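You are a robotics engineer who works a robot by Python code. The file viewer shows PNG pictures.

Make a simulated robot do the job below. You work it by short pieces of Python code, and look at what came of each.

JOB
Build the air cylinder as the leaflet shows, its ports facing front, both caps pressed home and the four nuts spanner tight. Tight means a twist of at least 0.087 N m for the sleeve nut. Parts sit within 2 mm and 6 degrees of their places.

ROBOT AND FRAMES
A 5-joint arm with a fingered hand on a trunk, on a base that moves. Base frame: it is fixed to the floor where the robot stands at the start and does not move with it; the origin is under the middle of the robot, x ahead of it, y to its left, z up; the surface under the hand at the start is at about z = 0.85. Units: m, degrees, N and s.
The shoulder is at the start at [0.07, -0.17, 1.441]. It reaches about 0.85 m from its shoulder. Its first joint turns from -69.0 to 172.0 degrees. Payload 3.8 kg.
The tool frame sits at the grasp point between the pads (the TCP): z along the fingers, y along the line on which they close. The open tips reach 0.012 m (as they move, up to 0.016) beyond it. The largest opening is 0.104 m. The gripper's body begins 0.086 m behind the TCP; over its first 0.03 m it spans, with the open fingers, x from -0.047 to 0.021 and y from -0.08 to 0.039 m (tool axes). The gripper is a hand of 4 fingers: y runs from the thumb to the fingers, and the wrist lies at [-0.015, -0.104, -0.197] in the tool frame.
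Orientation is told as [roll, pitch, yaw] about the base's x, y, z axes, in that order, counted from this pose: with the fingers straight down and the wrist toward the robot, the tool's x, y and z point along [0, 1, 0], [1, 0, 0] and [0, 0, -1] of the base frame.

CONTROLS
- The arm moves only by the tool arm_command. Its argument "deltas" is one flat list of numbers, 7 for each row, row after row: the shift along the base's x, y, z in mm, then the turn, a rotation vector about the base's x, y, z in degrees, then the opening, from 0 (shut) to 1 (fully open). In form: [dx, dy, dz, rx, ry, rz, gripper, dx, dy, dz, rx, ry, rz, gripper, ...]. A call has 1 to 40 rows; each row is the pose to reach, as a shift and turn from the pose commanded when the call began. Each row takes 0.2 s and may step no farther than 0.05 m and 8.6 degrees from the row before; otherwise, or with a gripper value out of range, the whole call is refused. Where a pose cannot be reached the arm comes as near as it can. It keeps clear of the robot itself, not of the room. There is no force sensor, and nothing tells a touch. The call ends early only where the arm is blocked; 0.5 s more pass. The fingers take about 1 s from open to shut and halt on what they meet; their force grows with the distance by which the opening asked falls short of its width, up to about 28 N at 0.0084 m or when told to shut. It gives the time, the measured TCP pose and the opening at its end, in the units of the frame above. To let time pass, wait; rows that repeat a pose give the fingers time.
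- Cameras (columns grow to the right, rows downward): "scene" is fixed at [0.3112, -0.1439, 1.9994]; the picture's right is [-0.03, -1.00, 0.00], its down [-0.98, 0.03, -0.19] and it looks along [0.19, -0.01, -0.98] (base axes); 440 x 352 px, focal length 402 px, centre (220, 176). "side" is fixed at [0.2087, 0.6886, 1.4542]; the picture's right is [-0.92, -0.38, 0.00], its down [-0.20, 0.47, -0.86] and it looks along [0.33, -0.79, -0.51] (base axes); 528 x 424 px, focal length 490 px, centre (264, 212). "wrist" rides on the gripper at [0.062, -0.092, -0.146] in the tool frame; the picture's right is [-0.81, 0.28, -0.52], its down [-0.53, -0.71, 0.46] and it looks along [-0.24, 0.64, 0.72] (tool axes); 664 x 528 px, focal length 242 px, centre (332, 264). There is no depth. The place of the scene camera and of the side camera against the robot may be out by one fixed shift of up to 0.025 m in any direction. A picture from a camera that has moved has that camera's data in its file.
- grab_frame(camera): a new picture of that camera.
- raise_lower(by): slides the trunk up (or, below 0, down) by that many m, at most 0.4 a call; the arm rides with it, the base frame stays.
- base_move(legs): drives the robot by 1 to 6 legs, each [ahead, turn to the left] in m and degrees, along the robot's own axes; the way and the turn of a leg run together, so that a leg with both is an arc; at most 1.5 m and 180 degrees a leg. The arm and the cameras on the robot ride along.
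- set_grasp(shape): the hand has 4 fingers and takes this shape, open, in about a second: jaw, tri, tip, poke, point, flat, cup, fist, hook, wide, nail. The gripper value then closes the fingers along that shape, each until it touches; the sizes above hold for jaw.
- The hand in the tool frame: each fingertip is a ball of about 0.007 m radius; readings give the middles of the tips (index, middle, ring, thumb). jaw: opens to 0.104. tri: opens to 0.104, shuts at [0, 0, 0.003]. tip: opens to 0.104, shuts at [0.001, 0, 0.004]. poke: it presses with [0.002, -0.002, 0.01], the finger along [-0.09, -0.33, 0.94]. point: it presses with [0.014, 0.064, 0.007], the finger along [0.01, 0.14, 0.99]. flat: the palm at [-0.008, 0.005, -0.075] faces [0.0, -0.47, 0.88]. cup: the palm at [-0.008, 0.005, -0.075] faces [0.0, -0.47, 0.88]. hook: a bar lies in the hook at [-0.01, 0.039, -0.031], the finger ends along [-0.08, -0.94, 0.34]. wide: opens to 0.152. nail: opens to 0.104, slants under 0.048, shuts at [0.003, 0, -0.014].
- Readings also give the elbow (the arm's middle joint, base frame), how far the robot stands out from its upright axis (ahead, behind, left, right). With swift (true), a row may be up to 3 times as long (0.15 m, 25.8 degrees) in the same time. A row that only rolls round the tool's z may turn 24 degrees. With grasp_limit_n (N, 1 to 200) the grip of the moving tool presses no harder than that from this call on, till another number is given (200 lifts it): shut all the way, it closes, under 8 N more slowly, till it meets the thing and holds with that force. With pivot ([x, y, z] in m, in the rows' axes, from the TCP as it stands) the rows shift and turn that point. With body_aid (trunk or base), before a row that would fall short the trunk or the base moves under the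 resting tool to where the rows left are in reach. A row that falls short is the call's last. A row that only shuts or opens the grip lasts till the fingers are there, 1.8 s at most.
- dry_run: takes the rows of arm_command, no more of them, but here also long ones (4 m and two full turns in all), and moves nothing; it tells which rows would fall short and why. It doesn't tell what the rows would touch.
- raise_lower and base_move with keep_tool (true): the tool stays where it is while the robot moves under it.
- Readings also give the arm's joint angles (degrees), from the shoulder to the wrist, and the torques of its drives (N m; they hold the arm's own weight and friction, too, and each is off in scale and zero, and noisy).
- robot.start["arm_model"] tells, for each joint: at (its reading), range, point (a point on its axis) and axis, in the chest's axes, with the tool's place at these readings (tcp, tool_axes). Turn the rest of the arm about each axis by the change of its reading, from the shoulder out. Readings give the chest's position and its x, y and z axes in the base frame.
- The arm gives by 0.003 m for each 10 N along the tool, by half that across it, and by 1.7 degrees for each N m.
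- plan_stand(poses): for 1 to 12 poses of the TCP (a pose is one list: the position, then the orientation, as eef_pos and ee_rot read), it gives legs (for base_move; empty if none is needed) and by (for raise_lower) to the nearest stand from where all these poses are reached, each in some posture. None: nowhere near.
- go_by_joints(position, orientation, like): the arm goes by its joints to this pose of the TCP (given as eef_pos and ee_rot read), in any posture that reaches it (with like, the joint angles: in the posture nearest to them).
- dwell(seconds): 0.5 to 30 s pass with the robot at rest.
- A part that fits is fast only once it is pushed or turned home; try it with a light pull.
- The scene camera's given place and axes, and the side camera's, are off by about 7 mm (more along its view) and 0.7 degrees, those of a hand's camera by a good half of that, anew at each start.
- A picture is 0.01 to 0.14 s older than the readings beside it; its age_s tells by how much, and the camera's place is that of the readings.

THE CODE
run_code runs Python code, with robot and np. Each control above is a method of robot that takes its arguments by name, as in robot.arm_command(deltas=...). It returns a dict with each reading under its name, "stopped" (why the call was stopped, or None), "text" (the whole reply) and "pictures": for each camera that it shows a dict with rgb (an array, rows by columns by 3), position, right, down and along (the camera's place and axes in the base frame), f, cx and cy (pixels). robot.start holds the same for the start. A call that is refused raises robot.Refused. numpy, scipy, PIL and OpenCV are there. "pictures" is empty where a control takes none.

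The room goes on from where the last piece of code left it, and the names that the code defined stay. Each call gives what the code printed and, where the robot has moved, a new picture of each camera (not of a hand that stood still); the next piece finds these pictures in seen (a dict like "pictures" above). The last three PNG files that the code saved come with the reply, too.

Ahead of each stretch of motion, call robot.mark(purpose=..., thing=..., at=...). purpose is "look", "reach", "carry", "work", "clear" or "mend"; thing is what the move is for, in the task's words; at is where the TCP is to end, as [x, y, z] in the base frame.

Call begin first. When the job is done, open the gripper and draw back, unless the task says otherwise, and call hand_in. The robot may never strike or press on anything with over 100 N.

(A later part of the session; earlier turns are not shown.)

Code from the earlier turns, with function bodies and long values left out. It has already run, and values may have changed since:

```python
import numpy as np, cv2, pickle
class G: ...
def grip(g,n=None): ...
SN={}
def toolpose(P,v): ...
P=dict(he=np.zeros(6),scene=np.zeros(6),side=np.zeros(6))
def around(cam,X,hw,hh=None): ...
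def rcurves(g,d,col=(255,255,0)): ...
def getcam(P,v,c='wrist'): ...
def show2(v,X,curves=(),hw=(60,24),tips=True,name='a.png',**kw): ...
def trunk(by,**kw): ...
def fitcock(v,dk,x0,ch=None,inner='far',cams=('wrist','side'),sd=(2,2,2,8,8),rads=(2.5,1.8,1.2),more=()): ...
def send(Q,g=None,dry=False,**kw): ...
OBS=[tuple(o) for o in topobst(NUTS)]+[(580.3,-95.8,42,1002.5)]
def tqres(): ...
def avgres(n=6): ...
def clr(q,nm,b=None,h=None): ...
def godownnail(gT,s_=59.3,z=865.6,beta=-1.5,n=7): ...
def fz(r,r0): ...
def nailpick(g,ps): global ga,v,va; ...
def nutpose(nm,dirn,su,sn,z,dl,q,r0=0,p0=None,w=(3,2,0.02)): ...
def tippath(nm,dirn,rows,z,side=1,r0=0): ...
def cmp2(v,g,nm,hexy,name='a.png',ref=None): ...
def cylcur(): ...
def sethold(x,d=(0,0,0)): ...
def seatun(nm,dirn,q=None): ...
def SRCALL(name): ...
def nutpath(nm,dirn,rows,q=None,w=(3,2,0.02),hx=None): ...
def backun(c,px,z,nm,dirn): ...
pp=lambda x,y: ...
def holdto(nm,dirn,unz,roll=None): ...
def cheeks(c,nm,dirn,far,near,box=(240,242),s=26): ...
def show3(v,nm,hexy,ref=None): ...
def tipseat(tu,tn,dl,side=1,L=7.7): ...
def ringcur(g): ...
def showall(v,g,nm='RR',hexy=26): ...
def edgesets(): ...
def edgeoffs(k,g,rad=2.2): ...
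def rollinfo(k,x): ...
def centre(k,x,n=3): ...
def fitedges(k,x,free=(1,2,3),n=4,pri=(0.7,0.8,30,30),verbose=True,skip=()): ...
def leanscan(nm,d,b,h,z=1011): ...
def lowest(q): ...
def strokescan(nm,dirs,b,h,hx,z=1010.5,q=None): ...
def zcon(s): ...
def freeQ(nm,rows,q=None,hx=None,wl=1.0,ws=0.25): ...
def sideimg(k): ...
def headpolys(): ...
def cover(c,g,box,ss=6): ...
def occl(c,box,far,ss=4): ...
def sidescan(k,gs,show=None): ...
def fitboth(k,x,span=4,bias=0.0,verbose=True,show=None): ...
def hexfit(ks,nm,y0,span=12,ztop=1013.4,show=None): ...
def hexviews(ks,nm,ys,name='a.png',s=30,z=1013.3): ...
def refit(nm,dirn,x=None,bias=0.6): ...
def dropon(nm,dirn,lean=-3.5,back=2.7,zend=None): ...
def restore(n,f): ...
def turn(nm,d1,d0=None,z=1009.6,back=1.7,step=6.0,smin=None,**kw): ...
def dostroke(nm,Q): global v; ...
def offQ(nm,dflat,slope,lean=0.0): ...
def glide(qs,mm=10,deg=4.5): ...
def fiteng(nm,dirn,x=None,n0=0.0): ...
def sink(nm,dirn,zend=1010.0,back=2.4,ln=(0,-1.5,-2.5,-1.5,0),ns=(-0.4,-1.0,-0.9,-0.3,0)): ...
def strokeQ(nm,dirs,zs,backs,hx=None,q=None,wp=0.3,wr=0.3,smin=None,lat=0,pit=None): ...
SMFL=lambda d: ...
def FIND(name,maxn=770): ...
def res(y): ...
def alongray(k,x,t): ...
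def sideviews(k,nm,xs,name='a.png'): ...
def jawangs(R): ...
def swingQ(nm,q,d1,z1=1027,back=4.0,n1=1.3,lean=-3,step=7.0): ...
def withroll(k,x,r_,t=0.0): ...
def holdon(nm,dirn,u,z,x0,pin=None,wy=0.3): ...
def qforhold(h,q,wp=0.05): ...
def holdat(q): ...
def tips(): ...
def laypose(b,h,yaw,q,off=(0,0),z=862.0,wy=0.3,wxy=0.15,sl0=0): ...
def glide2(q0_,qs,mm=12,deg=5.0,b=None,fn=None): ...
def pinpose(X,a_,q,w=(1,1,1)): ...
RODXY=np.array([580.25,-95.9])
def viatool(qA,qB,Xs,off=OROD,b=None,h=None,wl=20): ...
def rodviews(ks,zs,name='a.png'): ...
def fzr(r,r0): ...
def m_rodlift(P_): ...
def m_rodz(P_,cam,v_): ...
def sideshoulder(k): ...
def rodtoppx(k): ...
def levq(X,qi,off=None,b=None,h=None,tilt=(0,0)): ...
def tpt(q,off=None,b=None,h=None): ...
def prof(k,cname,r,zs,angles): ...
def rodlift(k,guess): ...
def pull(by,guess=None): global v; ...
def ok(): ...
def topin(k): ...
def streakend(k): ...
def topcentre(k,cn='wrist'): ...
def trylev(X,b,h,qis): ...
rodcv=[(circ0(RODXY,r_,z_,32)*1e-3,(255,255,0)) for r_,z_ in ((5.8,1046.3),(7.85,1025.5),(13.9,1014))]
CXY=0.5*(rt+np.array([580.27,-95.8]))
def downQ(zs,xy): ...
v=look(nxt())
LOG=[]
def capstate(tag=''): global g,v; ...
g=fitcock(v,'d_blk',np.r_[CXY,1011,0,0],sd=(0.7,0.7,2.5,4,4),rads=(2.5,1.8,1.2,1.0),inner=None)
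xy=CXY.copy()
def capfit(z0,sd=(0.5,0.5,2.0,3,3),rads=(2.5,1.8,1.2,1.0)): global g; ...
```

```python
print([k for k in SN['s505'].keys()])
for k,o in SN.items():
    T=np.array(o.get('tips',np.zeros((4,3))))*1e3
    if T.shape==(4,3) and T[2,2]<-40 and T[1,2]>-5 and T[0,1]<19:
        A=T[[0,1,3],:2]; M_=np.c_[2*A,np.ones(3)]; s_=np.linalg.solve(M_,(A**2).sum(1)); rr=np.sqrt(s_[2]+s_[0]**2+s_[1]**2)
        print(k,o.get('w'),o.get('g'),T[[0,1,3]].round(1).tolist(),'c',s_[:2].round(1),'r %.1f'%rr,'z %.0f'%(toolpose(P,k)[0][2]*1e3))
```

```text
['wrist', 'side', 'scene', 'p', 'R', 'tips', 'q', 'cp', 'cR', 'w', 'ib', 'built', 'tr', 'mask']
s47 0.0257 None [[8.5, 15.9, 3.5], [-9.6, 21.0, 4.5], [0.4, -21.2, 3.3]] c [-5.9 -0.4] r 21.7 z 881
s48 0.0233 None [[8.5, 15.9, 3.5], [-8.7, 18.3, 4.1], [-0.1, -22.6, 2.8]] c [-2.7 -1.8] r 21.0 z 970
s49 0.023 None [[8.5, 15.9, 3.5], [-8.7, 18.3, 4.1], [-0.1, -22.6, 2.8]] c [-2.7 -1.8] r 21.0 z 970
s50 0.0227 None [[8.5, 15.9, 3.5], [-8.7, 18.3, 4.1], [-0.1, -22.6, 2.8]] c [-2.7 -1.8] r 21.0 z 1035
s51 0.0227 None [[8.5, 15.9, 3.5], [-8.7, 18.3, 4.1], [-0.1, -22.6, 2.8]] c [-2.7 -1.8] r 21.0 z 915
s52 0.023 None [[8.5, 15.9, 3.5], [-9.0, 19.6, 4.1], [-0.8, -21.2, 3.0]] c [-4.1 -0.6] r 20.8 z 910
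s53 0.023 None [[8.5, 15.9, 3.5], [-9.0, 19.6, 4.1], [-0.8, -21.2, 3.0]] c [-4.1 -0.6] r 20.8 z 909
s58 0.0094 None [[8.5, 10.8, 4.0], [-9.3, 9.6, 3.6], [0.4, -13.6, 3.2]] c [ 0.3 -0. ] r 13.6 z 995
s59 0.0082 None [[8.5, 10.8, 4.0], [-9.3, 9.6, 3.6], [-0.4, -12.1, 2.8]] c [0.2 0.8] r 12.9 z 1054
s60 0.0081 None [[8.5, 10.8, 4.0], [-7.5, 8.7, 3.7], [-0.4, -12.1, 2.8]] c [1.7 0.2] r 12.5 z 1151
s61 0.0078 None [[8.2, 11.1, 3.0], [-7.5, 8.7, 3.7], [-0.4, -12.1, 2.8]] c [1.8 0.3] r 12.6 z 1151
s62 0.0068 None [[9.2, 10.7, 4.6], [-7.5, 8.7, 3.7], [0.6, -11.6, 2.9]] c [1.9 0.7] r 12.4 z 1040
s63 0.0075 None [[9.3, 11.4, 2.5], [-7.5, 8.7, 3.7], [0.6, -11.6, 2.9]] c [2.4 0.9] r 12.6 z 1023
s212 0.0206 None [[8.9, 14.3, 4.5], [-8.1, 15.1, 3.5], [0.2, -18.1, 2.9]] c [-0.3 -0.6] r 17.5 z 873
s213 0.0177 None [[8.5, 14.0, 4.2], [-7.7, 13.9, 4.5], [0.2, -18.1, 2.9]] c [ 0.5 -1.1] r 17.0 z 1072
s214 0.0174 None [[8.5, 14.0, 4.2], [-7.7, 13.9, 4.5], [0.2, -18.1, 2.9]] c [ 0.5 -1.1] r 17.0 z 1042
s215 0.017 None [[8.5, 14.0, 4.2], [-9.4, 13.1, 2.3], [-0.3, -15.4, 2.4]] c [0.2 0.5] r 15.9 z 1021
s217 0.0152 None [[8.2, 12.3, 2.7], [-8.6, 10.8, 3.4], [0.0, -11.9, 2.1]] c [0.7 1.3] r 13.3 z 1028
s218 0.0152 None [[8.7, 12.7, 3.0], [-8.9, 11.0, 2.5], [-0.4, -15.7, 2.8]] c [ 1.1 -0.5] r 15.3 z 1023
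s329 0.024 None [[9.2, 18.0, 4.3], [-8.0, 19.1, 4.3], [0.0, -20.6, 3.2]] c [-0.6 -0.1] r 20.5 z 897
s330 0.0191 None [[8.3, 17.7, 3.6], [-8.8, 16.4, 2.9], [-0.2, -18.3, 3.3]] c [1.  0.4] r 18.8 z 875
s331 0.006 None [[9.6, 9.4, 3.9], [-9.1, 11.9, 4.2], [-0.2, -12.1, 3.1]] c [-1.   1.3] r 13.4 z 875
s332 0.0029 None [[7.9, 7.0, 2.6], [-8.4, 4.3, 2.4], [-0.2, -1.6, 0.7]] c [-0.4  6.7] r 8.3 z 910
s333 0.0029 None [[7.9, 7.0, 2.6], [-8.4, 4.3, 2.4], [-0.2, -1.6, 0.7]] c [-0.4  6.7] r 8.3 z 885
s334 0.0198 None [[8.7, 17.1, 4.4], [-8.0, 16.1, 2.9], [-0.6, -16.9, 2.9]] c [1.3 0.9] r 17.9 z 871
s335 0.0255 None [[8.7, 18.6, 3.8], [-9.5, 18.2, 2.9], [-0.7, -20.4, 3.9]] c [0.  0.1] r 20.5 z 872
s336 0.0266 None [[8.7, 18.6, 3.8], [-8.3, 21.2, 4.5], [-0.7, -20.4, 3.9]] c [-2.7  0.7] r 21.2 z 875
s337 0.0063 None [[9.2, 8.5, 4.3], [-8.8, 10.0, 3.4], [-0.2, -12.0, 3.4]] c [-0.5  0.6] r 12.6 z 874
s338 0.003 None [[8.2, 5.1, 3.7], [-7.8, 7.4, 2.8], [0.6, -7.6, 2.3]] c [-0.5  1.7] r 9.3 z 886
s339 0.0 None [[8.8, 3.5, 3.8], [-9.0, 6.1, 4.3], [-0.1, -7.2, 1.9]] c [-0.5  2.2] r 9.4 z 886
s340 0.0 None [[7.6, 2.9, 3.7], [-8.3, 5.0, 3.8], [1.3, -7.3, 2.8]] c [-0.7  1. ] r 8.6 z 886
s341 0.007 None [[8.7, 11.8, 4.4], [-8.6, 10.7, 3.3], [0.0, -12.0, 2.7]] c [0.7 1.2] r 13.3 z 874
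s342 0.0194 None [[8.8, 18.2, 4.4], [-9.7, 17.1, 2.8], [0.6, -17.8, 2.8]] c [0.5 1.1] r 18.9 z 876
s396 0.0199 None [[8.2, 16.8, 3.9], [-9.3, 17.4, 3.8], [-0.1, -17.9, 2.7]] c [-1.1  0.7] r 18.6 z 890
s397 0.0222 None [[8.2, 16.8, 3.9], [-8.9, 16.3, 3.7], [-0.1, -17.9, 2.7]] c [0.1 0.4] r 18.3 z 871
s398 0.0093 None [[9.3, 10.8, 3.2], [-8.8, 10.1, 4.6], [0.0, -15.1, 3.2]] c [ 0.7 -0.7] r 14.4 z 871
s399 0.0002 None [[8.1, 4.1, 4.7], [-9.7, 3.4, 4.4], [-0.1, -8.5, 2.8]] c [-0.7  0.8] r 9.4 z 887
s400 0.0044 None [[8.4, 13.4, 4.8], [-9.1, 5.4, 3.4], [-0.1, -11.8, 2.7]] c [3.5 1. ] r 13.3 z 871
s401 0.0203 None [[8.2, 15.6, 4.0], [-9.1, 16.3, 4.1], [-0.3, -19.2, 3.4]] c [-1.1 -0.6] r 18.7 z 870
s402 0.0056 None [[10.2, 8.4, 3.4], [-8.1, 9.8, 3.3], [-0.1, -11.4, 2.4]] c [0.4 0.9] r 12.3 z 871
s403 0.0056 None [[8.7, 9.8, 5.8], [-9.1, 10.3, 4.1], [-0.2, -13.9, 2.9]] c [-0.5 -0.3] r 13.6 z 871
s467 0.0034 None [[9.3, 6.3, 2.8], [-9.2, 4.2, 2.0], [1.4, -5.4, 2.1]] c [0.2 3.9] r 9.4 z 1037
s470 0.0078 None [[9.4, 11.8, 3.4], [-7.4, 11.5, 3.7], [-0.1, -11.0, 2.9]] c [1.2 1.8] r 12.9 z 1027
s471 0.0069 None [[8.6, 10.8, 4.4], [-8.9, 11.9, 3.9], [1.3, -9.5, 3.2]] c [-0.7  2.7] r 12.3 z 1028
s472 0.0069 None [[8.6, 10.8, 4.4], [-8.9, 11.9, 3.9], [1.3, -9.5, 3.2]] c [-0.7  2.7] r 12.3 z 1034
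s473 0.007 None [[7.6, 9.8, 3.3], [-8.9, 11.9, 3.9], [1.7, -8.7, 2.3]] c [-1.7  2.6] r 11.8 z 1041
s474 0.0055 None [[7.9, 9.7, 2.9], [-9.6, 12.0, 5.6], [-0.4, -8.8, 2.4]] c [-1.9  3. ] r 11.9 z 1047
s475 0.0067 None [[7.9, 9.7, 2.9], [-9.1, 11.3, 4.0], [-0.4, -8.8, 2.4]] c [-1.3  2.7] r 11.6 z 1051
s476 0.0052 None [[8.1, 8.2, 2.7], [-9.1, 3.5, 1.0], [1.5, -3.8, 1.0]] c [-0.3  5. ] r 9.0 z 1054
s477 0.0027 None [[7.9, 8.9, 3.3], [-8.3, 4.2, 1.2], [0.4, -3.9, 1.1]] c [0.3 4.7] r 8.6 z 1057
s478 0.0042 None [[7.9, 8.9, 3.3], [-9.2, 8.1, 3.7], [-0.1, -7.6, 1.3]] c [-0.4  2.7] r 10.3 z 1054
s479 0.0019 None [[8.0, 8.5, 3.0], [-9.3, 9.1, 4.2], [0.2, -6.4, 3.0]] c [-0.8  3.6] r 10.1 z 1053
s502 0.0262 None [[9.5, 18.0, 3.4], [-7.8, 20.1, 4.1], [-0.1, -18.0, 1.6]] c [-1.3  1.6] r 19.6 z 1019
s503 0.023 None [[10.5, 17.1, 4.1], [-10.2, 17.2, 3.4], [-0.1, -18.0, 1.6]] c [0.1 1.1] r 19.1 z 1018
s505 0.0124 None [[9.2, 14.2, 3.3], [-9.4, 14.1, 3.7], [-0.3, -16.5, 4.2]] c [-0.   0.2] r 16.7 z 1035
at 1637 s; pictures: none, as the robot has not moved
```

```python
robot.mark(purpose='work',thing='black cap',at=[0.580,-0.096,1.028])
trunk(-0.007); X=capstate('-7'); capfit(1012.0,sd=(0.5,0.5,2.5,3,3))
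show2(v,np.r_[RODXY,1018],rcurves(g,P['d_blk'],(0,255,255))+rodcv[:2],hw=(50,24),gain=1.9,tips=False); show2(v,np.r_[RODXY,1018],[],hw=(50,24),gain=1.9,tips=False,name='b.png')
```

```text
n 204 med|r| 0.11
s506 [ 0.05 -0.29 -0.55 -0.03 -0.01  0.06] +- [0.18 0.12 0.15 0.03 0.06 0.03]
-7 s506 trunk 1469.5 cmd 1023.0 hand 1026.4 F [ 0.4  1.  -7.5] xy [0.6 0.1] [-17.    0.3   0.1] 0.0131 [[9.2, 14.2, 3.3], [-9.4, 14.1, 3.7], [-0.7, -15.2, 3.3]]
n 40 med|r| 0.20
[ 579.7  -96.1 1012.4    0.6   -0.2] tilt 0.7 low az -103 off [-0.4 -0.2]
at 1638 s; pictures: scene, wrist, side, a.png, b.png
```

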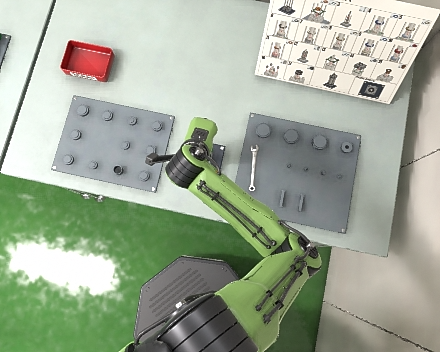

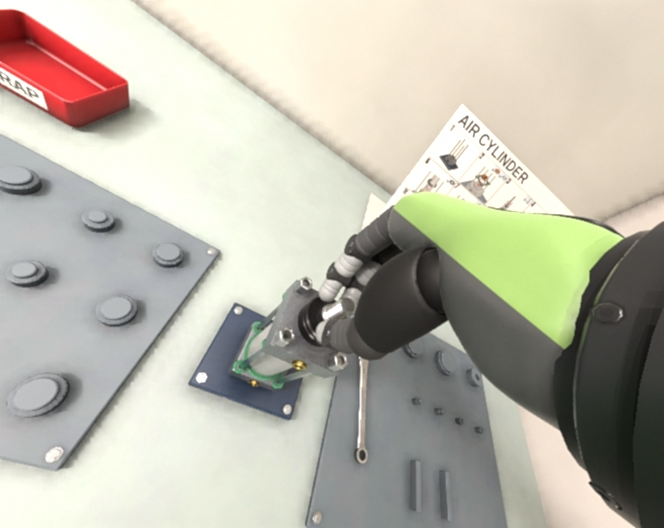

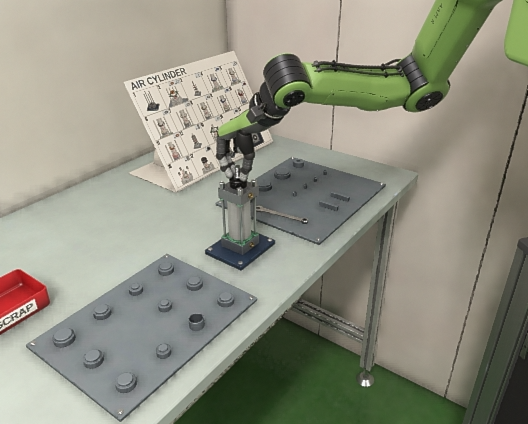

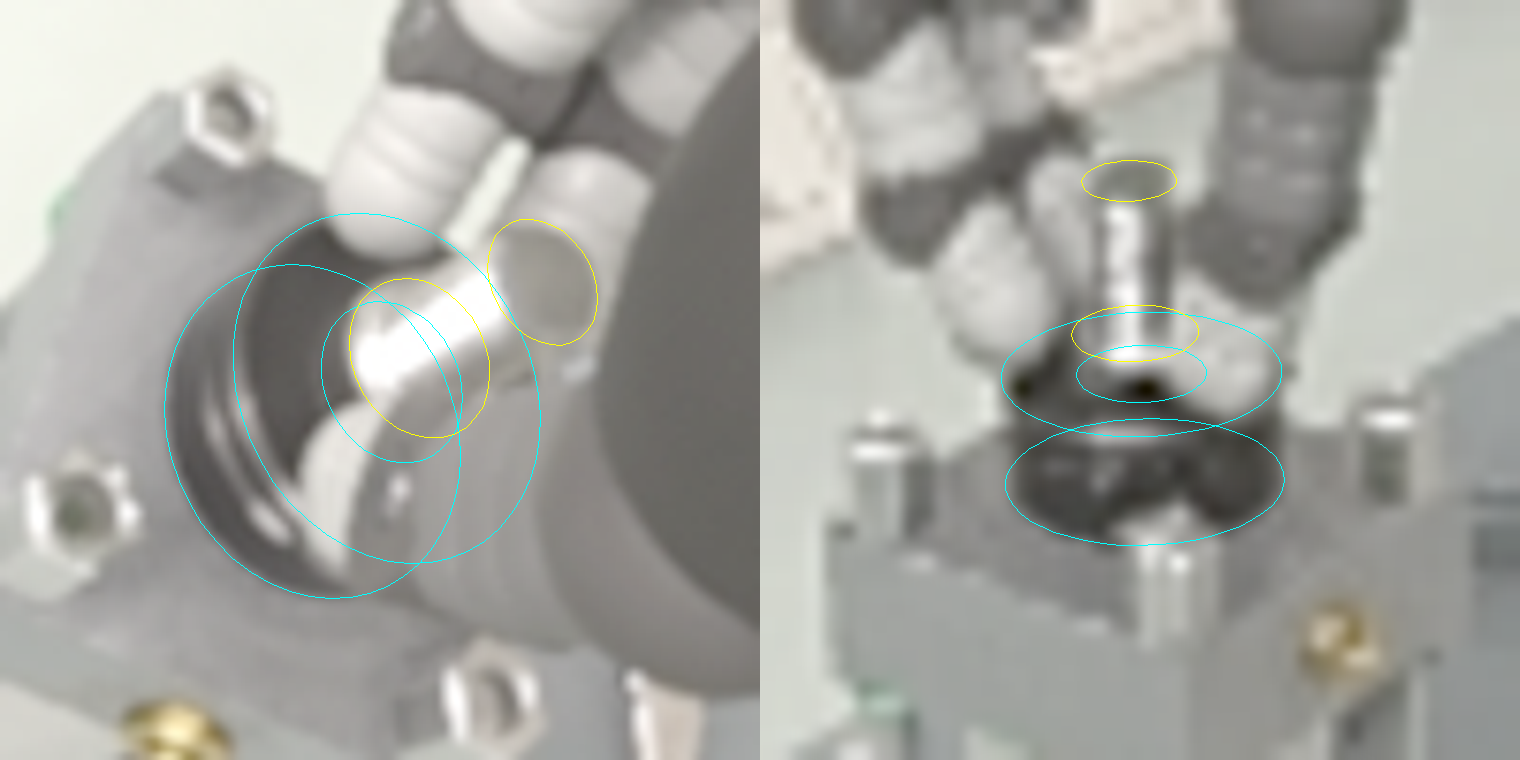

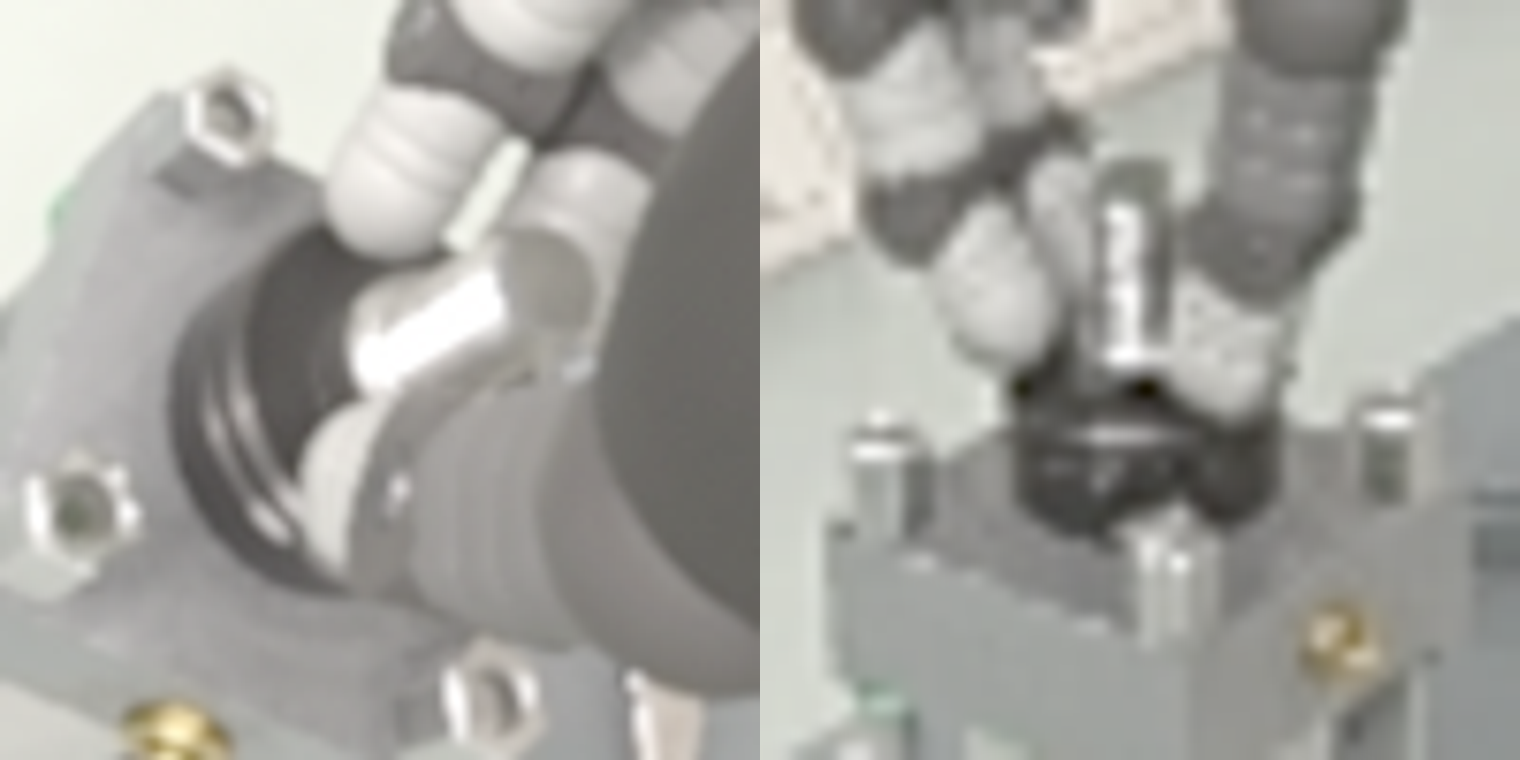

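```python
trunk(-0.003); X=capstate('-10'); capfit(1011.5,sd=(0.5,0.5,2.5,3,3))
show2(v,np.r_[RODXY,1018],rcurves(g,P['d_blk'],(0,255,255))+rodcv[:2],hw=(50,24),gain=1.9,tips=False)
if np.hypot(*g[3:])<3.5 and G.w<0.017:
    trunk(-0.003); X=capstate('-13'); capfit(g[2]-0.5,sd=(0.5,0.5,2.5,3,3))
show2(v,np.r_[RODXY,1018],rcurves(g,P['d_blk'],(0,255,255))+rodcv[:2],hw=(50,24),gain=1.9,tips=False,name='b.png'); show2(v,np.r_[RODXY,1018],[],hw=(50,24),gain=1.9,tips=False,name='c.png')
```

```text
n 201 med|r| 0.10
s507 [ 0.28 -0.01  0.13 -0.05 -0.03  0.03] +- [0.17 0.12 0.16 0.03 0.06 0.03]
-10 s507 trunk 1466.5 cmd 1020.0 hand 1026.5 F [  2.9   0.4 -16.8] xy [1.2 0.4] [-17.    0.7   0.3] 0.0149 [[7.5, 13.3, 4.2], [-7.3, 13.2, 3.9], [0.2, -15.2, 1.4]]
n 40 med|r| 0.14
[ 579.9  -96.2 1011.8    3.     1.5] tilt 3.3 low az -64 off [-0.2 -0.4]
n 201 med|r| 0.10
s508 [ 0.26 -0.05 -0.86  0.   -0.06  0.03] +- [0.17 0.12 0.15 0.03 0.06 0.03]
-13 s508 trunk 1463.5 cmd 1017.0 hand 1025.9 F [  3.2   2.  -23.2] xy [1.6 0.7] [-17.    0.8   0.2] 0.0179 [[8.2, 14.0, 2.7], [-9.1, 13.1, 3.1], [0.2, -15.2, 1.4]]
n 40 med|r| 0.18
[ 579.8  -96.1 1012.6   -0.6    0.4] tilt 0.7 low az 53 off [-0.3 -0.2]
at 1640 s; pictures: scene, wrist, side, a.png, b.png, c.png
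```

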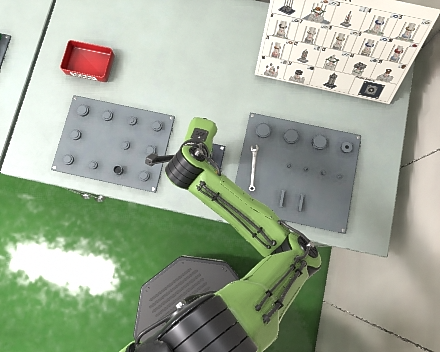

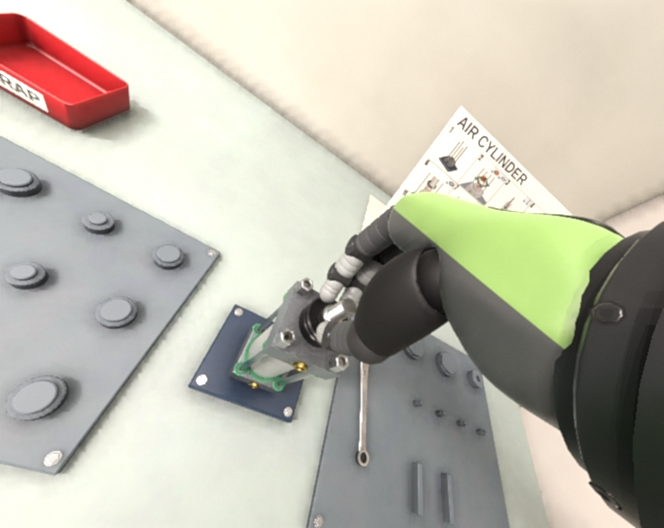

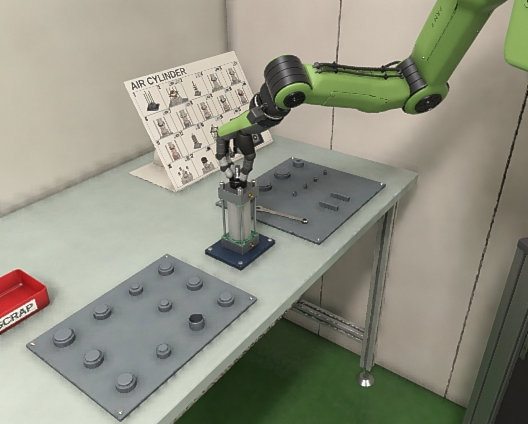

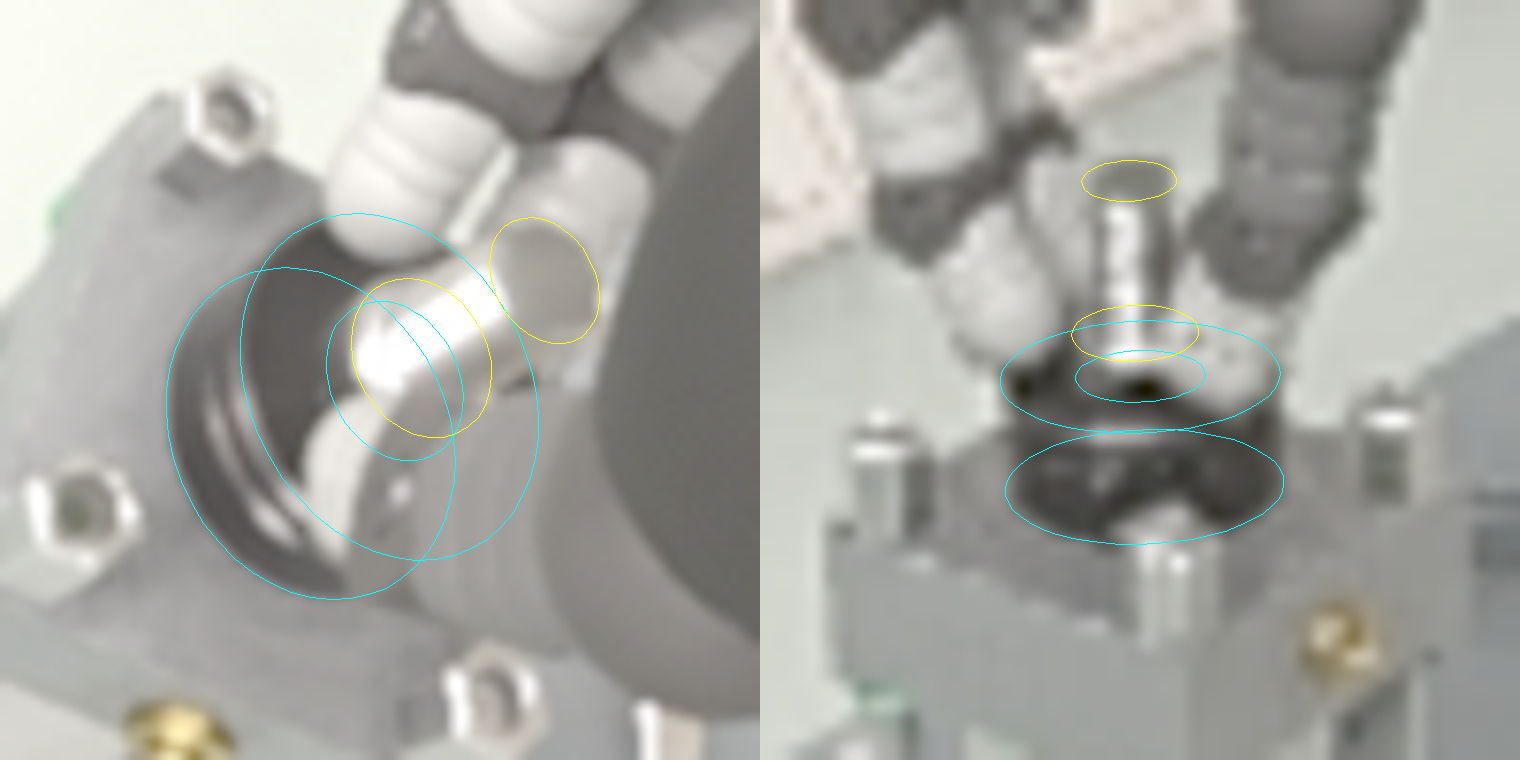

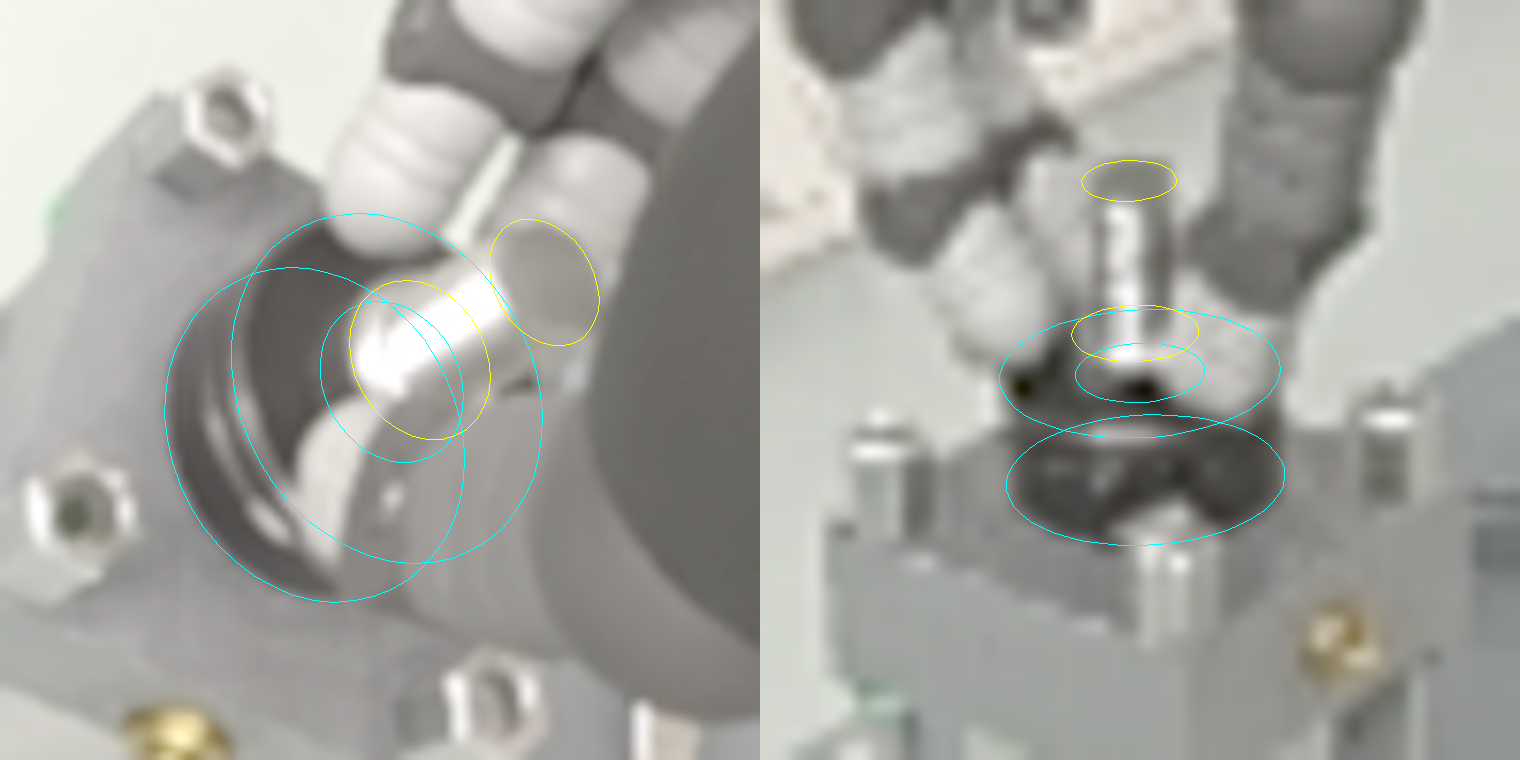

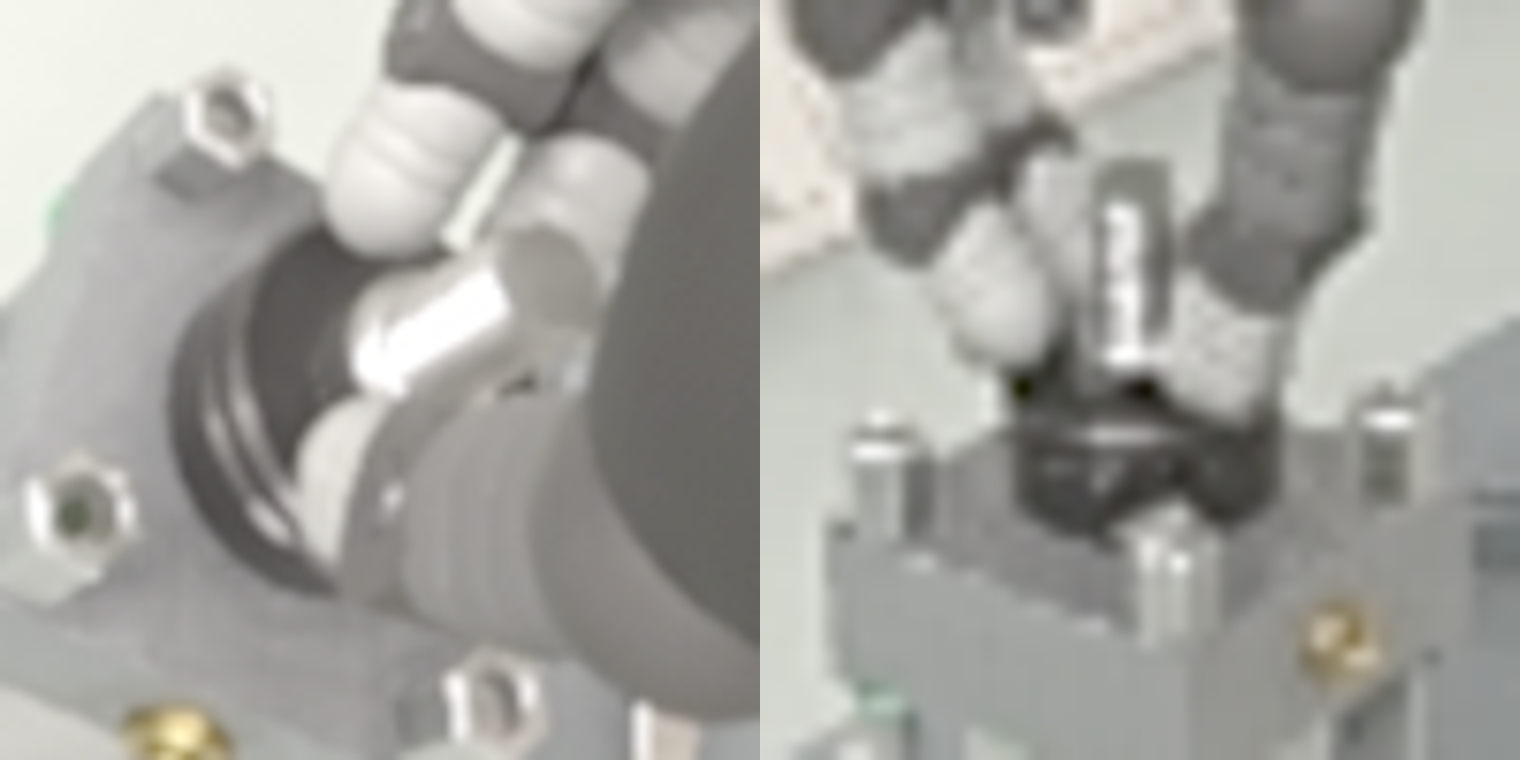

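```python
from PIL import Image
import cv2
c=getcam(P,'s508','side'); 
def crop(k,cn='side',X=np.r_[RODXY,1010],h=16):
    c=getcam(P,'s508',cn); b=around(c,np.array(X)*1e-3,h); im=SN[k][cn]['rgb'] if isinstance(SN[k][cn],dict) else SN[k][cn]
    return np.array(im,float),b
im,b=crop('s508'); print(b,im.shape)
x0_,y0_,x1_,y1_=[int(t) for t in b]
rows=[]
for k in ('s504','s505','s506','s507','s508'):
    im,_=crop(k); a=im[y0_:y1_,x0_:x1_].mean(2); ref=im[y1_:y1_+12,x0_:x1_].mean(); a=a/ref*140; rows.append(a)
    print(k,'col 10-13',a[14:24,10:13].mean(1).round().astype(int).tolist(),'col 21-23',a[14:24,21:24].mean(1).round().astype(int).tolist())
big=np.hstack([cv2.resize(np.clip(a*1.6,0,255).astype(np.uint8),None,fx=10,fy=10,interpolation=cv2.INTER_CUBIC) for a in rows]); Image.fromarray(big).save('a.png')
FIND('leaflet')
```

```text
(np.float64(221.9848364085984), np.float64(167.08105012529887), np.float64(253.9848364085984), np.float64(199.08105012529887)) (424, 528, 3)
s504 col 10-13 [60, 35, 18, 28, 25, 23, 35, 73, 94, 89] col 21-23 [17, 15, 13, 16, 13, 6, 23, 78, 100, 95]
s505 col 10-13 [61, 32, 19, 28, 25, 23, 37, 79, 99, 93] col 21-23 [25, 33, 37, 26, 24, 17, 33, 88, 107, 101]
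s506 col 10-13 [43, 43, 28, 43, 28, 25, 29, 59, 94, 93] col 21-23 [59, 24, 26, 31, 28, 23, 21, 63, 105, 99]
s507 col 10-13 [45, 43, 28, 43, 28, 27, 29, 59, 95, 93] col 21-23 [45, 26, 27, 32, 28, 22, 21, 64, 107, 99]
s508 col 10-13 [44, 43, 27, 43, 28, 26, 28, 58, 95, 94] col 21-23 [68, 27, 25, 31, 28, 23, 22, 66, 105, 99]
at 1640 s; pictures: a.png
```

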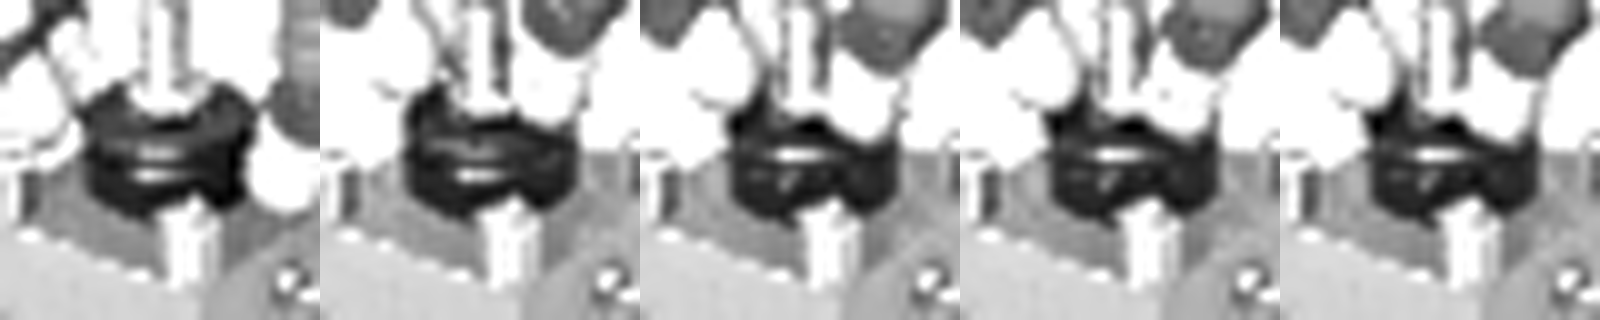

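```python
robot.mark(purpose='reach',thing='black cap',at=[0.580,-0.096,1.019])
trunk(0.013); HB=np.array([0.6,-0.5,4.6]); xy=CXY-0.19
send(downQ((1030,1029,1026,1020,1015.5,1014),xy),[0.25,0.38,0.40,0.40,0.40,0.40],grasp_limit_n=9)
X=capstate('beside'); capfit(1012.2); gB=g.copy(); vB=v; rA=0.5*(avgres(1).mean(0)+tqres())
show2(v,np.r_[RODXY,1016],rcurves(g,P['d_blk'],(0,255,255))+rodcv[:2],hw=(50,24),gain=1.9,tips=False); show2(v,np.r_[RODXY,1016],[],hw=(50,24),gain=1.9,tips=False,name='b.png')
```

```text
n 201 med|r| 0.08
s509 [-0.34 -1.    0.2  -0.09 -0.    0.03] +- [0.16 0.11 0.15 0.03 0.05 0.03]
beside s509 trunk 1476.5 cmd 1014.0 hand 1014.3 F [ 0.2  0.3 -0.4] xy [0.1 0.5] [-14.6  -0.   -0. ] 0.0392 [[8.6, 28.1, 4.3], [-9.1, 28.2, 3.9], [-0.4, -29.2, 3.2]]
n 41 med|r| 0.19
[ 579.8  -96.2 1012.2    1.1   -0.5] tilt 1.2 low az -116 off [-0.3 -0.3]
at 1643 s; pictures: scene, wrist, side, a.png, b.png
```

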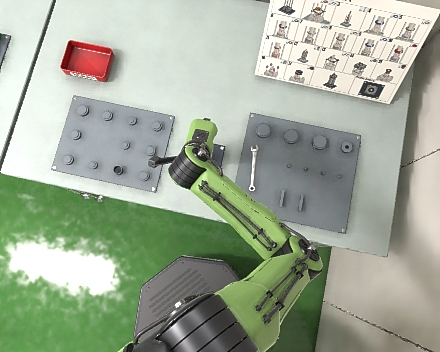

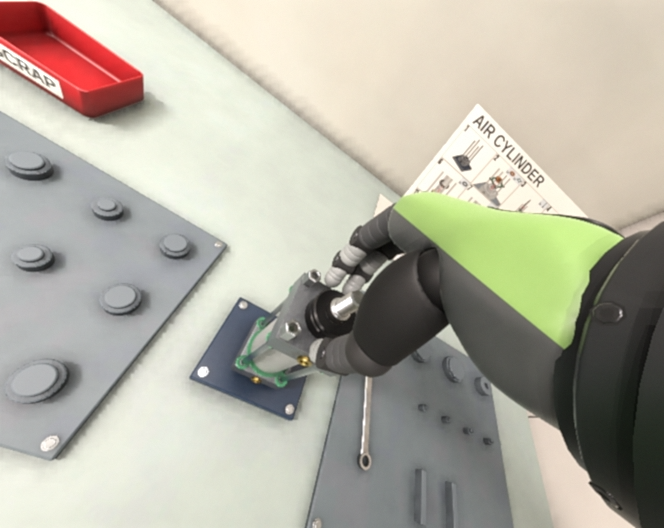

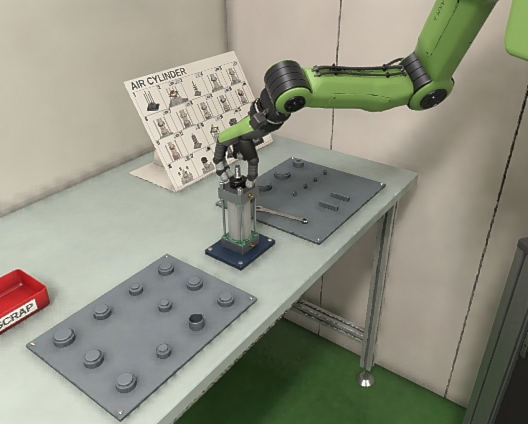

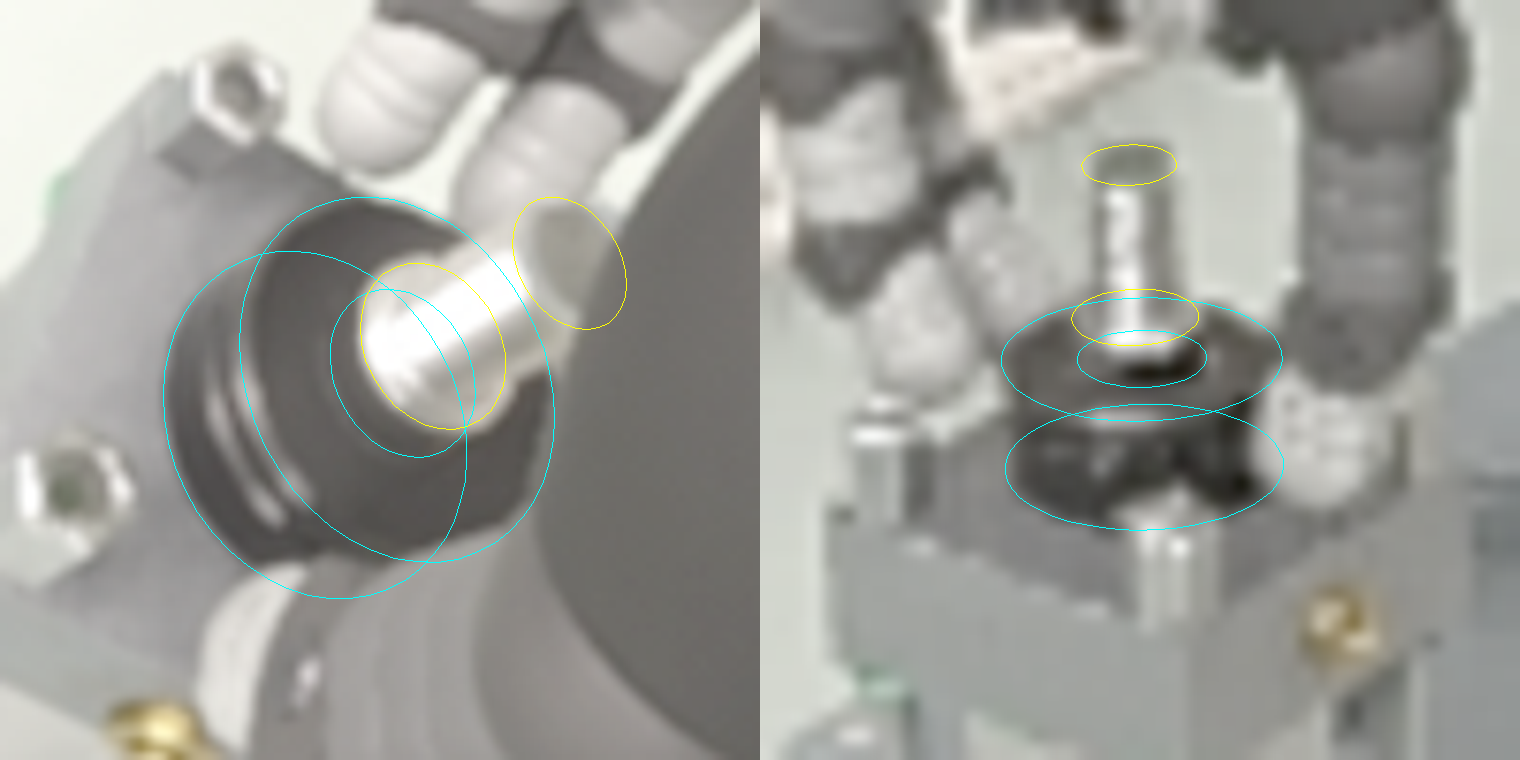

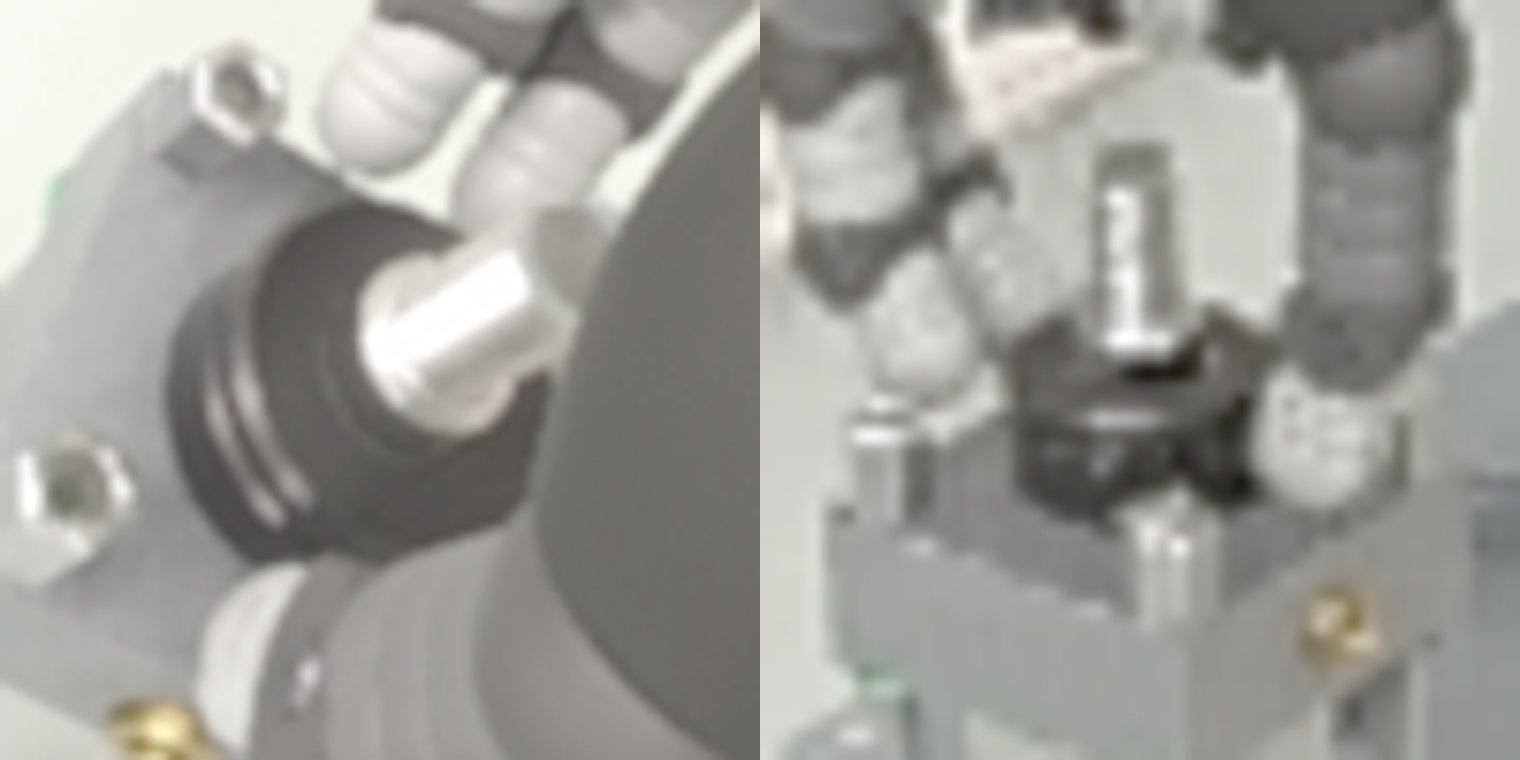

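```python
robot.mark(purpose='work',thing='black cap',at=[0.580,-0.096,1.021])
grip(0.0,9); X=capstate('held')
trunk(0.002); X=capstate('pull'); capfit(1012.5,sd=(0.5,0.5,2.5,3,3))
for k in ('s504','s508',vB,LOG[-2][0],v):
    im,_=crop(k); a=im[y0_:y1_,x0_:x1_].mean(2); ref=im[y1_:y1_+12,x0_:x1_].mean(); a=a/ref*140
    print(k,'col 10-13',a[14:24,10:13].mean(1).round().astype(int).tolist())
show2(v,np.r_[RODXY,1016],rcurves(gB,P['d_blk'],(0,255,255))+rodcv[:2],hw=(50,24),gain=1.9,tips=False); show2(v,np.r_[RODXY,1016],[],hw=(50,24),gain=1.9,tips=False,name='b.png')
```

```text
n 203 med|r| 0.11
s510 [-0.52 -0.91 -0.02 -0.08  0.01  0.03] +- [0.17 0.11 0.15 0.03 0.06 0.03]
held s510 trunk 1476.5 cmd 1014.0 hand 1013.9 F [ 1.1 -0.2  0.2] xy [-0.4  0.4] [-14.7  -0.1   0. ] 0.0289 [[9.2, 21.3, 3.9], [-9.9, 21.7, 4.1], [-0.3, -22.1, 3.5]]
n 201 med|r| 0.11
s511 [ 0.8  -0.61 -0.61 -0.   -0.02  0.04] +- [0.17 0.11 0.15 0.03 0.06 0.03]
pull s511 trunk 1478.5 cmd 1016.0 hand 1014.9 F [ 0.8 -1.3  5.7] xy [-0.3  0.1] [-14.7  -0.   -0.1] 0.0278 [[9.2, 21.3, 3.9], [-9.0, 21.5, 3.5], [-0.3, -22.1, 3.5]]
n 35 med|r| 0.14
[ 579.9  -96.2 1012.3    0.1    0.1] tilt 0.2 low az -43 off [-0.2 -0.3]
s504 col 10-13 [60, 35, 18, 28, 25, 23, 35, 73, 94, 89]
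s508 col 10-13 [44, 43, 27, 43, 28, 26, 28, 58, 95, 94]
s509 col 10-13 [53, 42, 27, 43, 29, 26, 28, 56, 92, 91]
s510 col 10-13 [52, 41, 26, 43, 26, 24, 27, 56, 93, 91]
s511 col 10-13 [52, 41, 27, 43, 27, 25, 27, 56, 93, 91]
at 1645 s; pictures: scene, wrist, side, a.png, b.png
```

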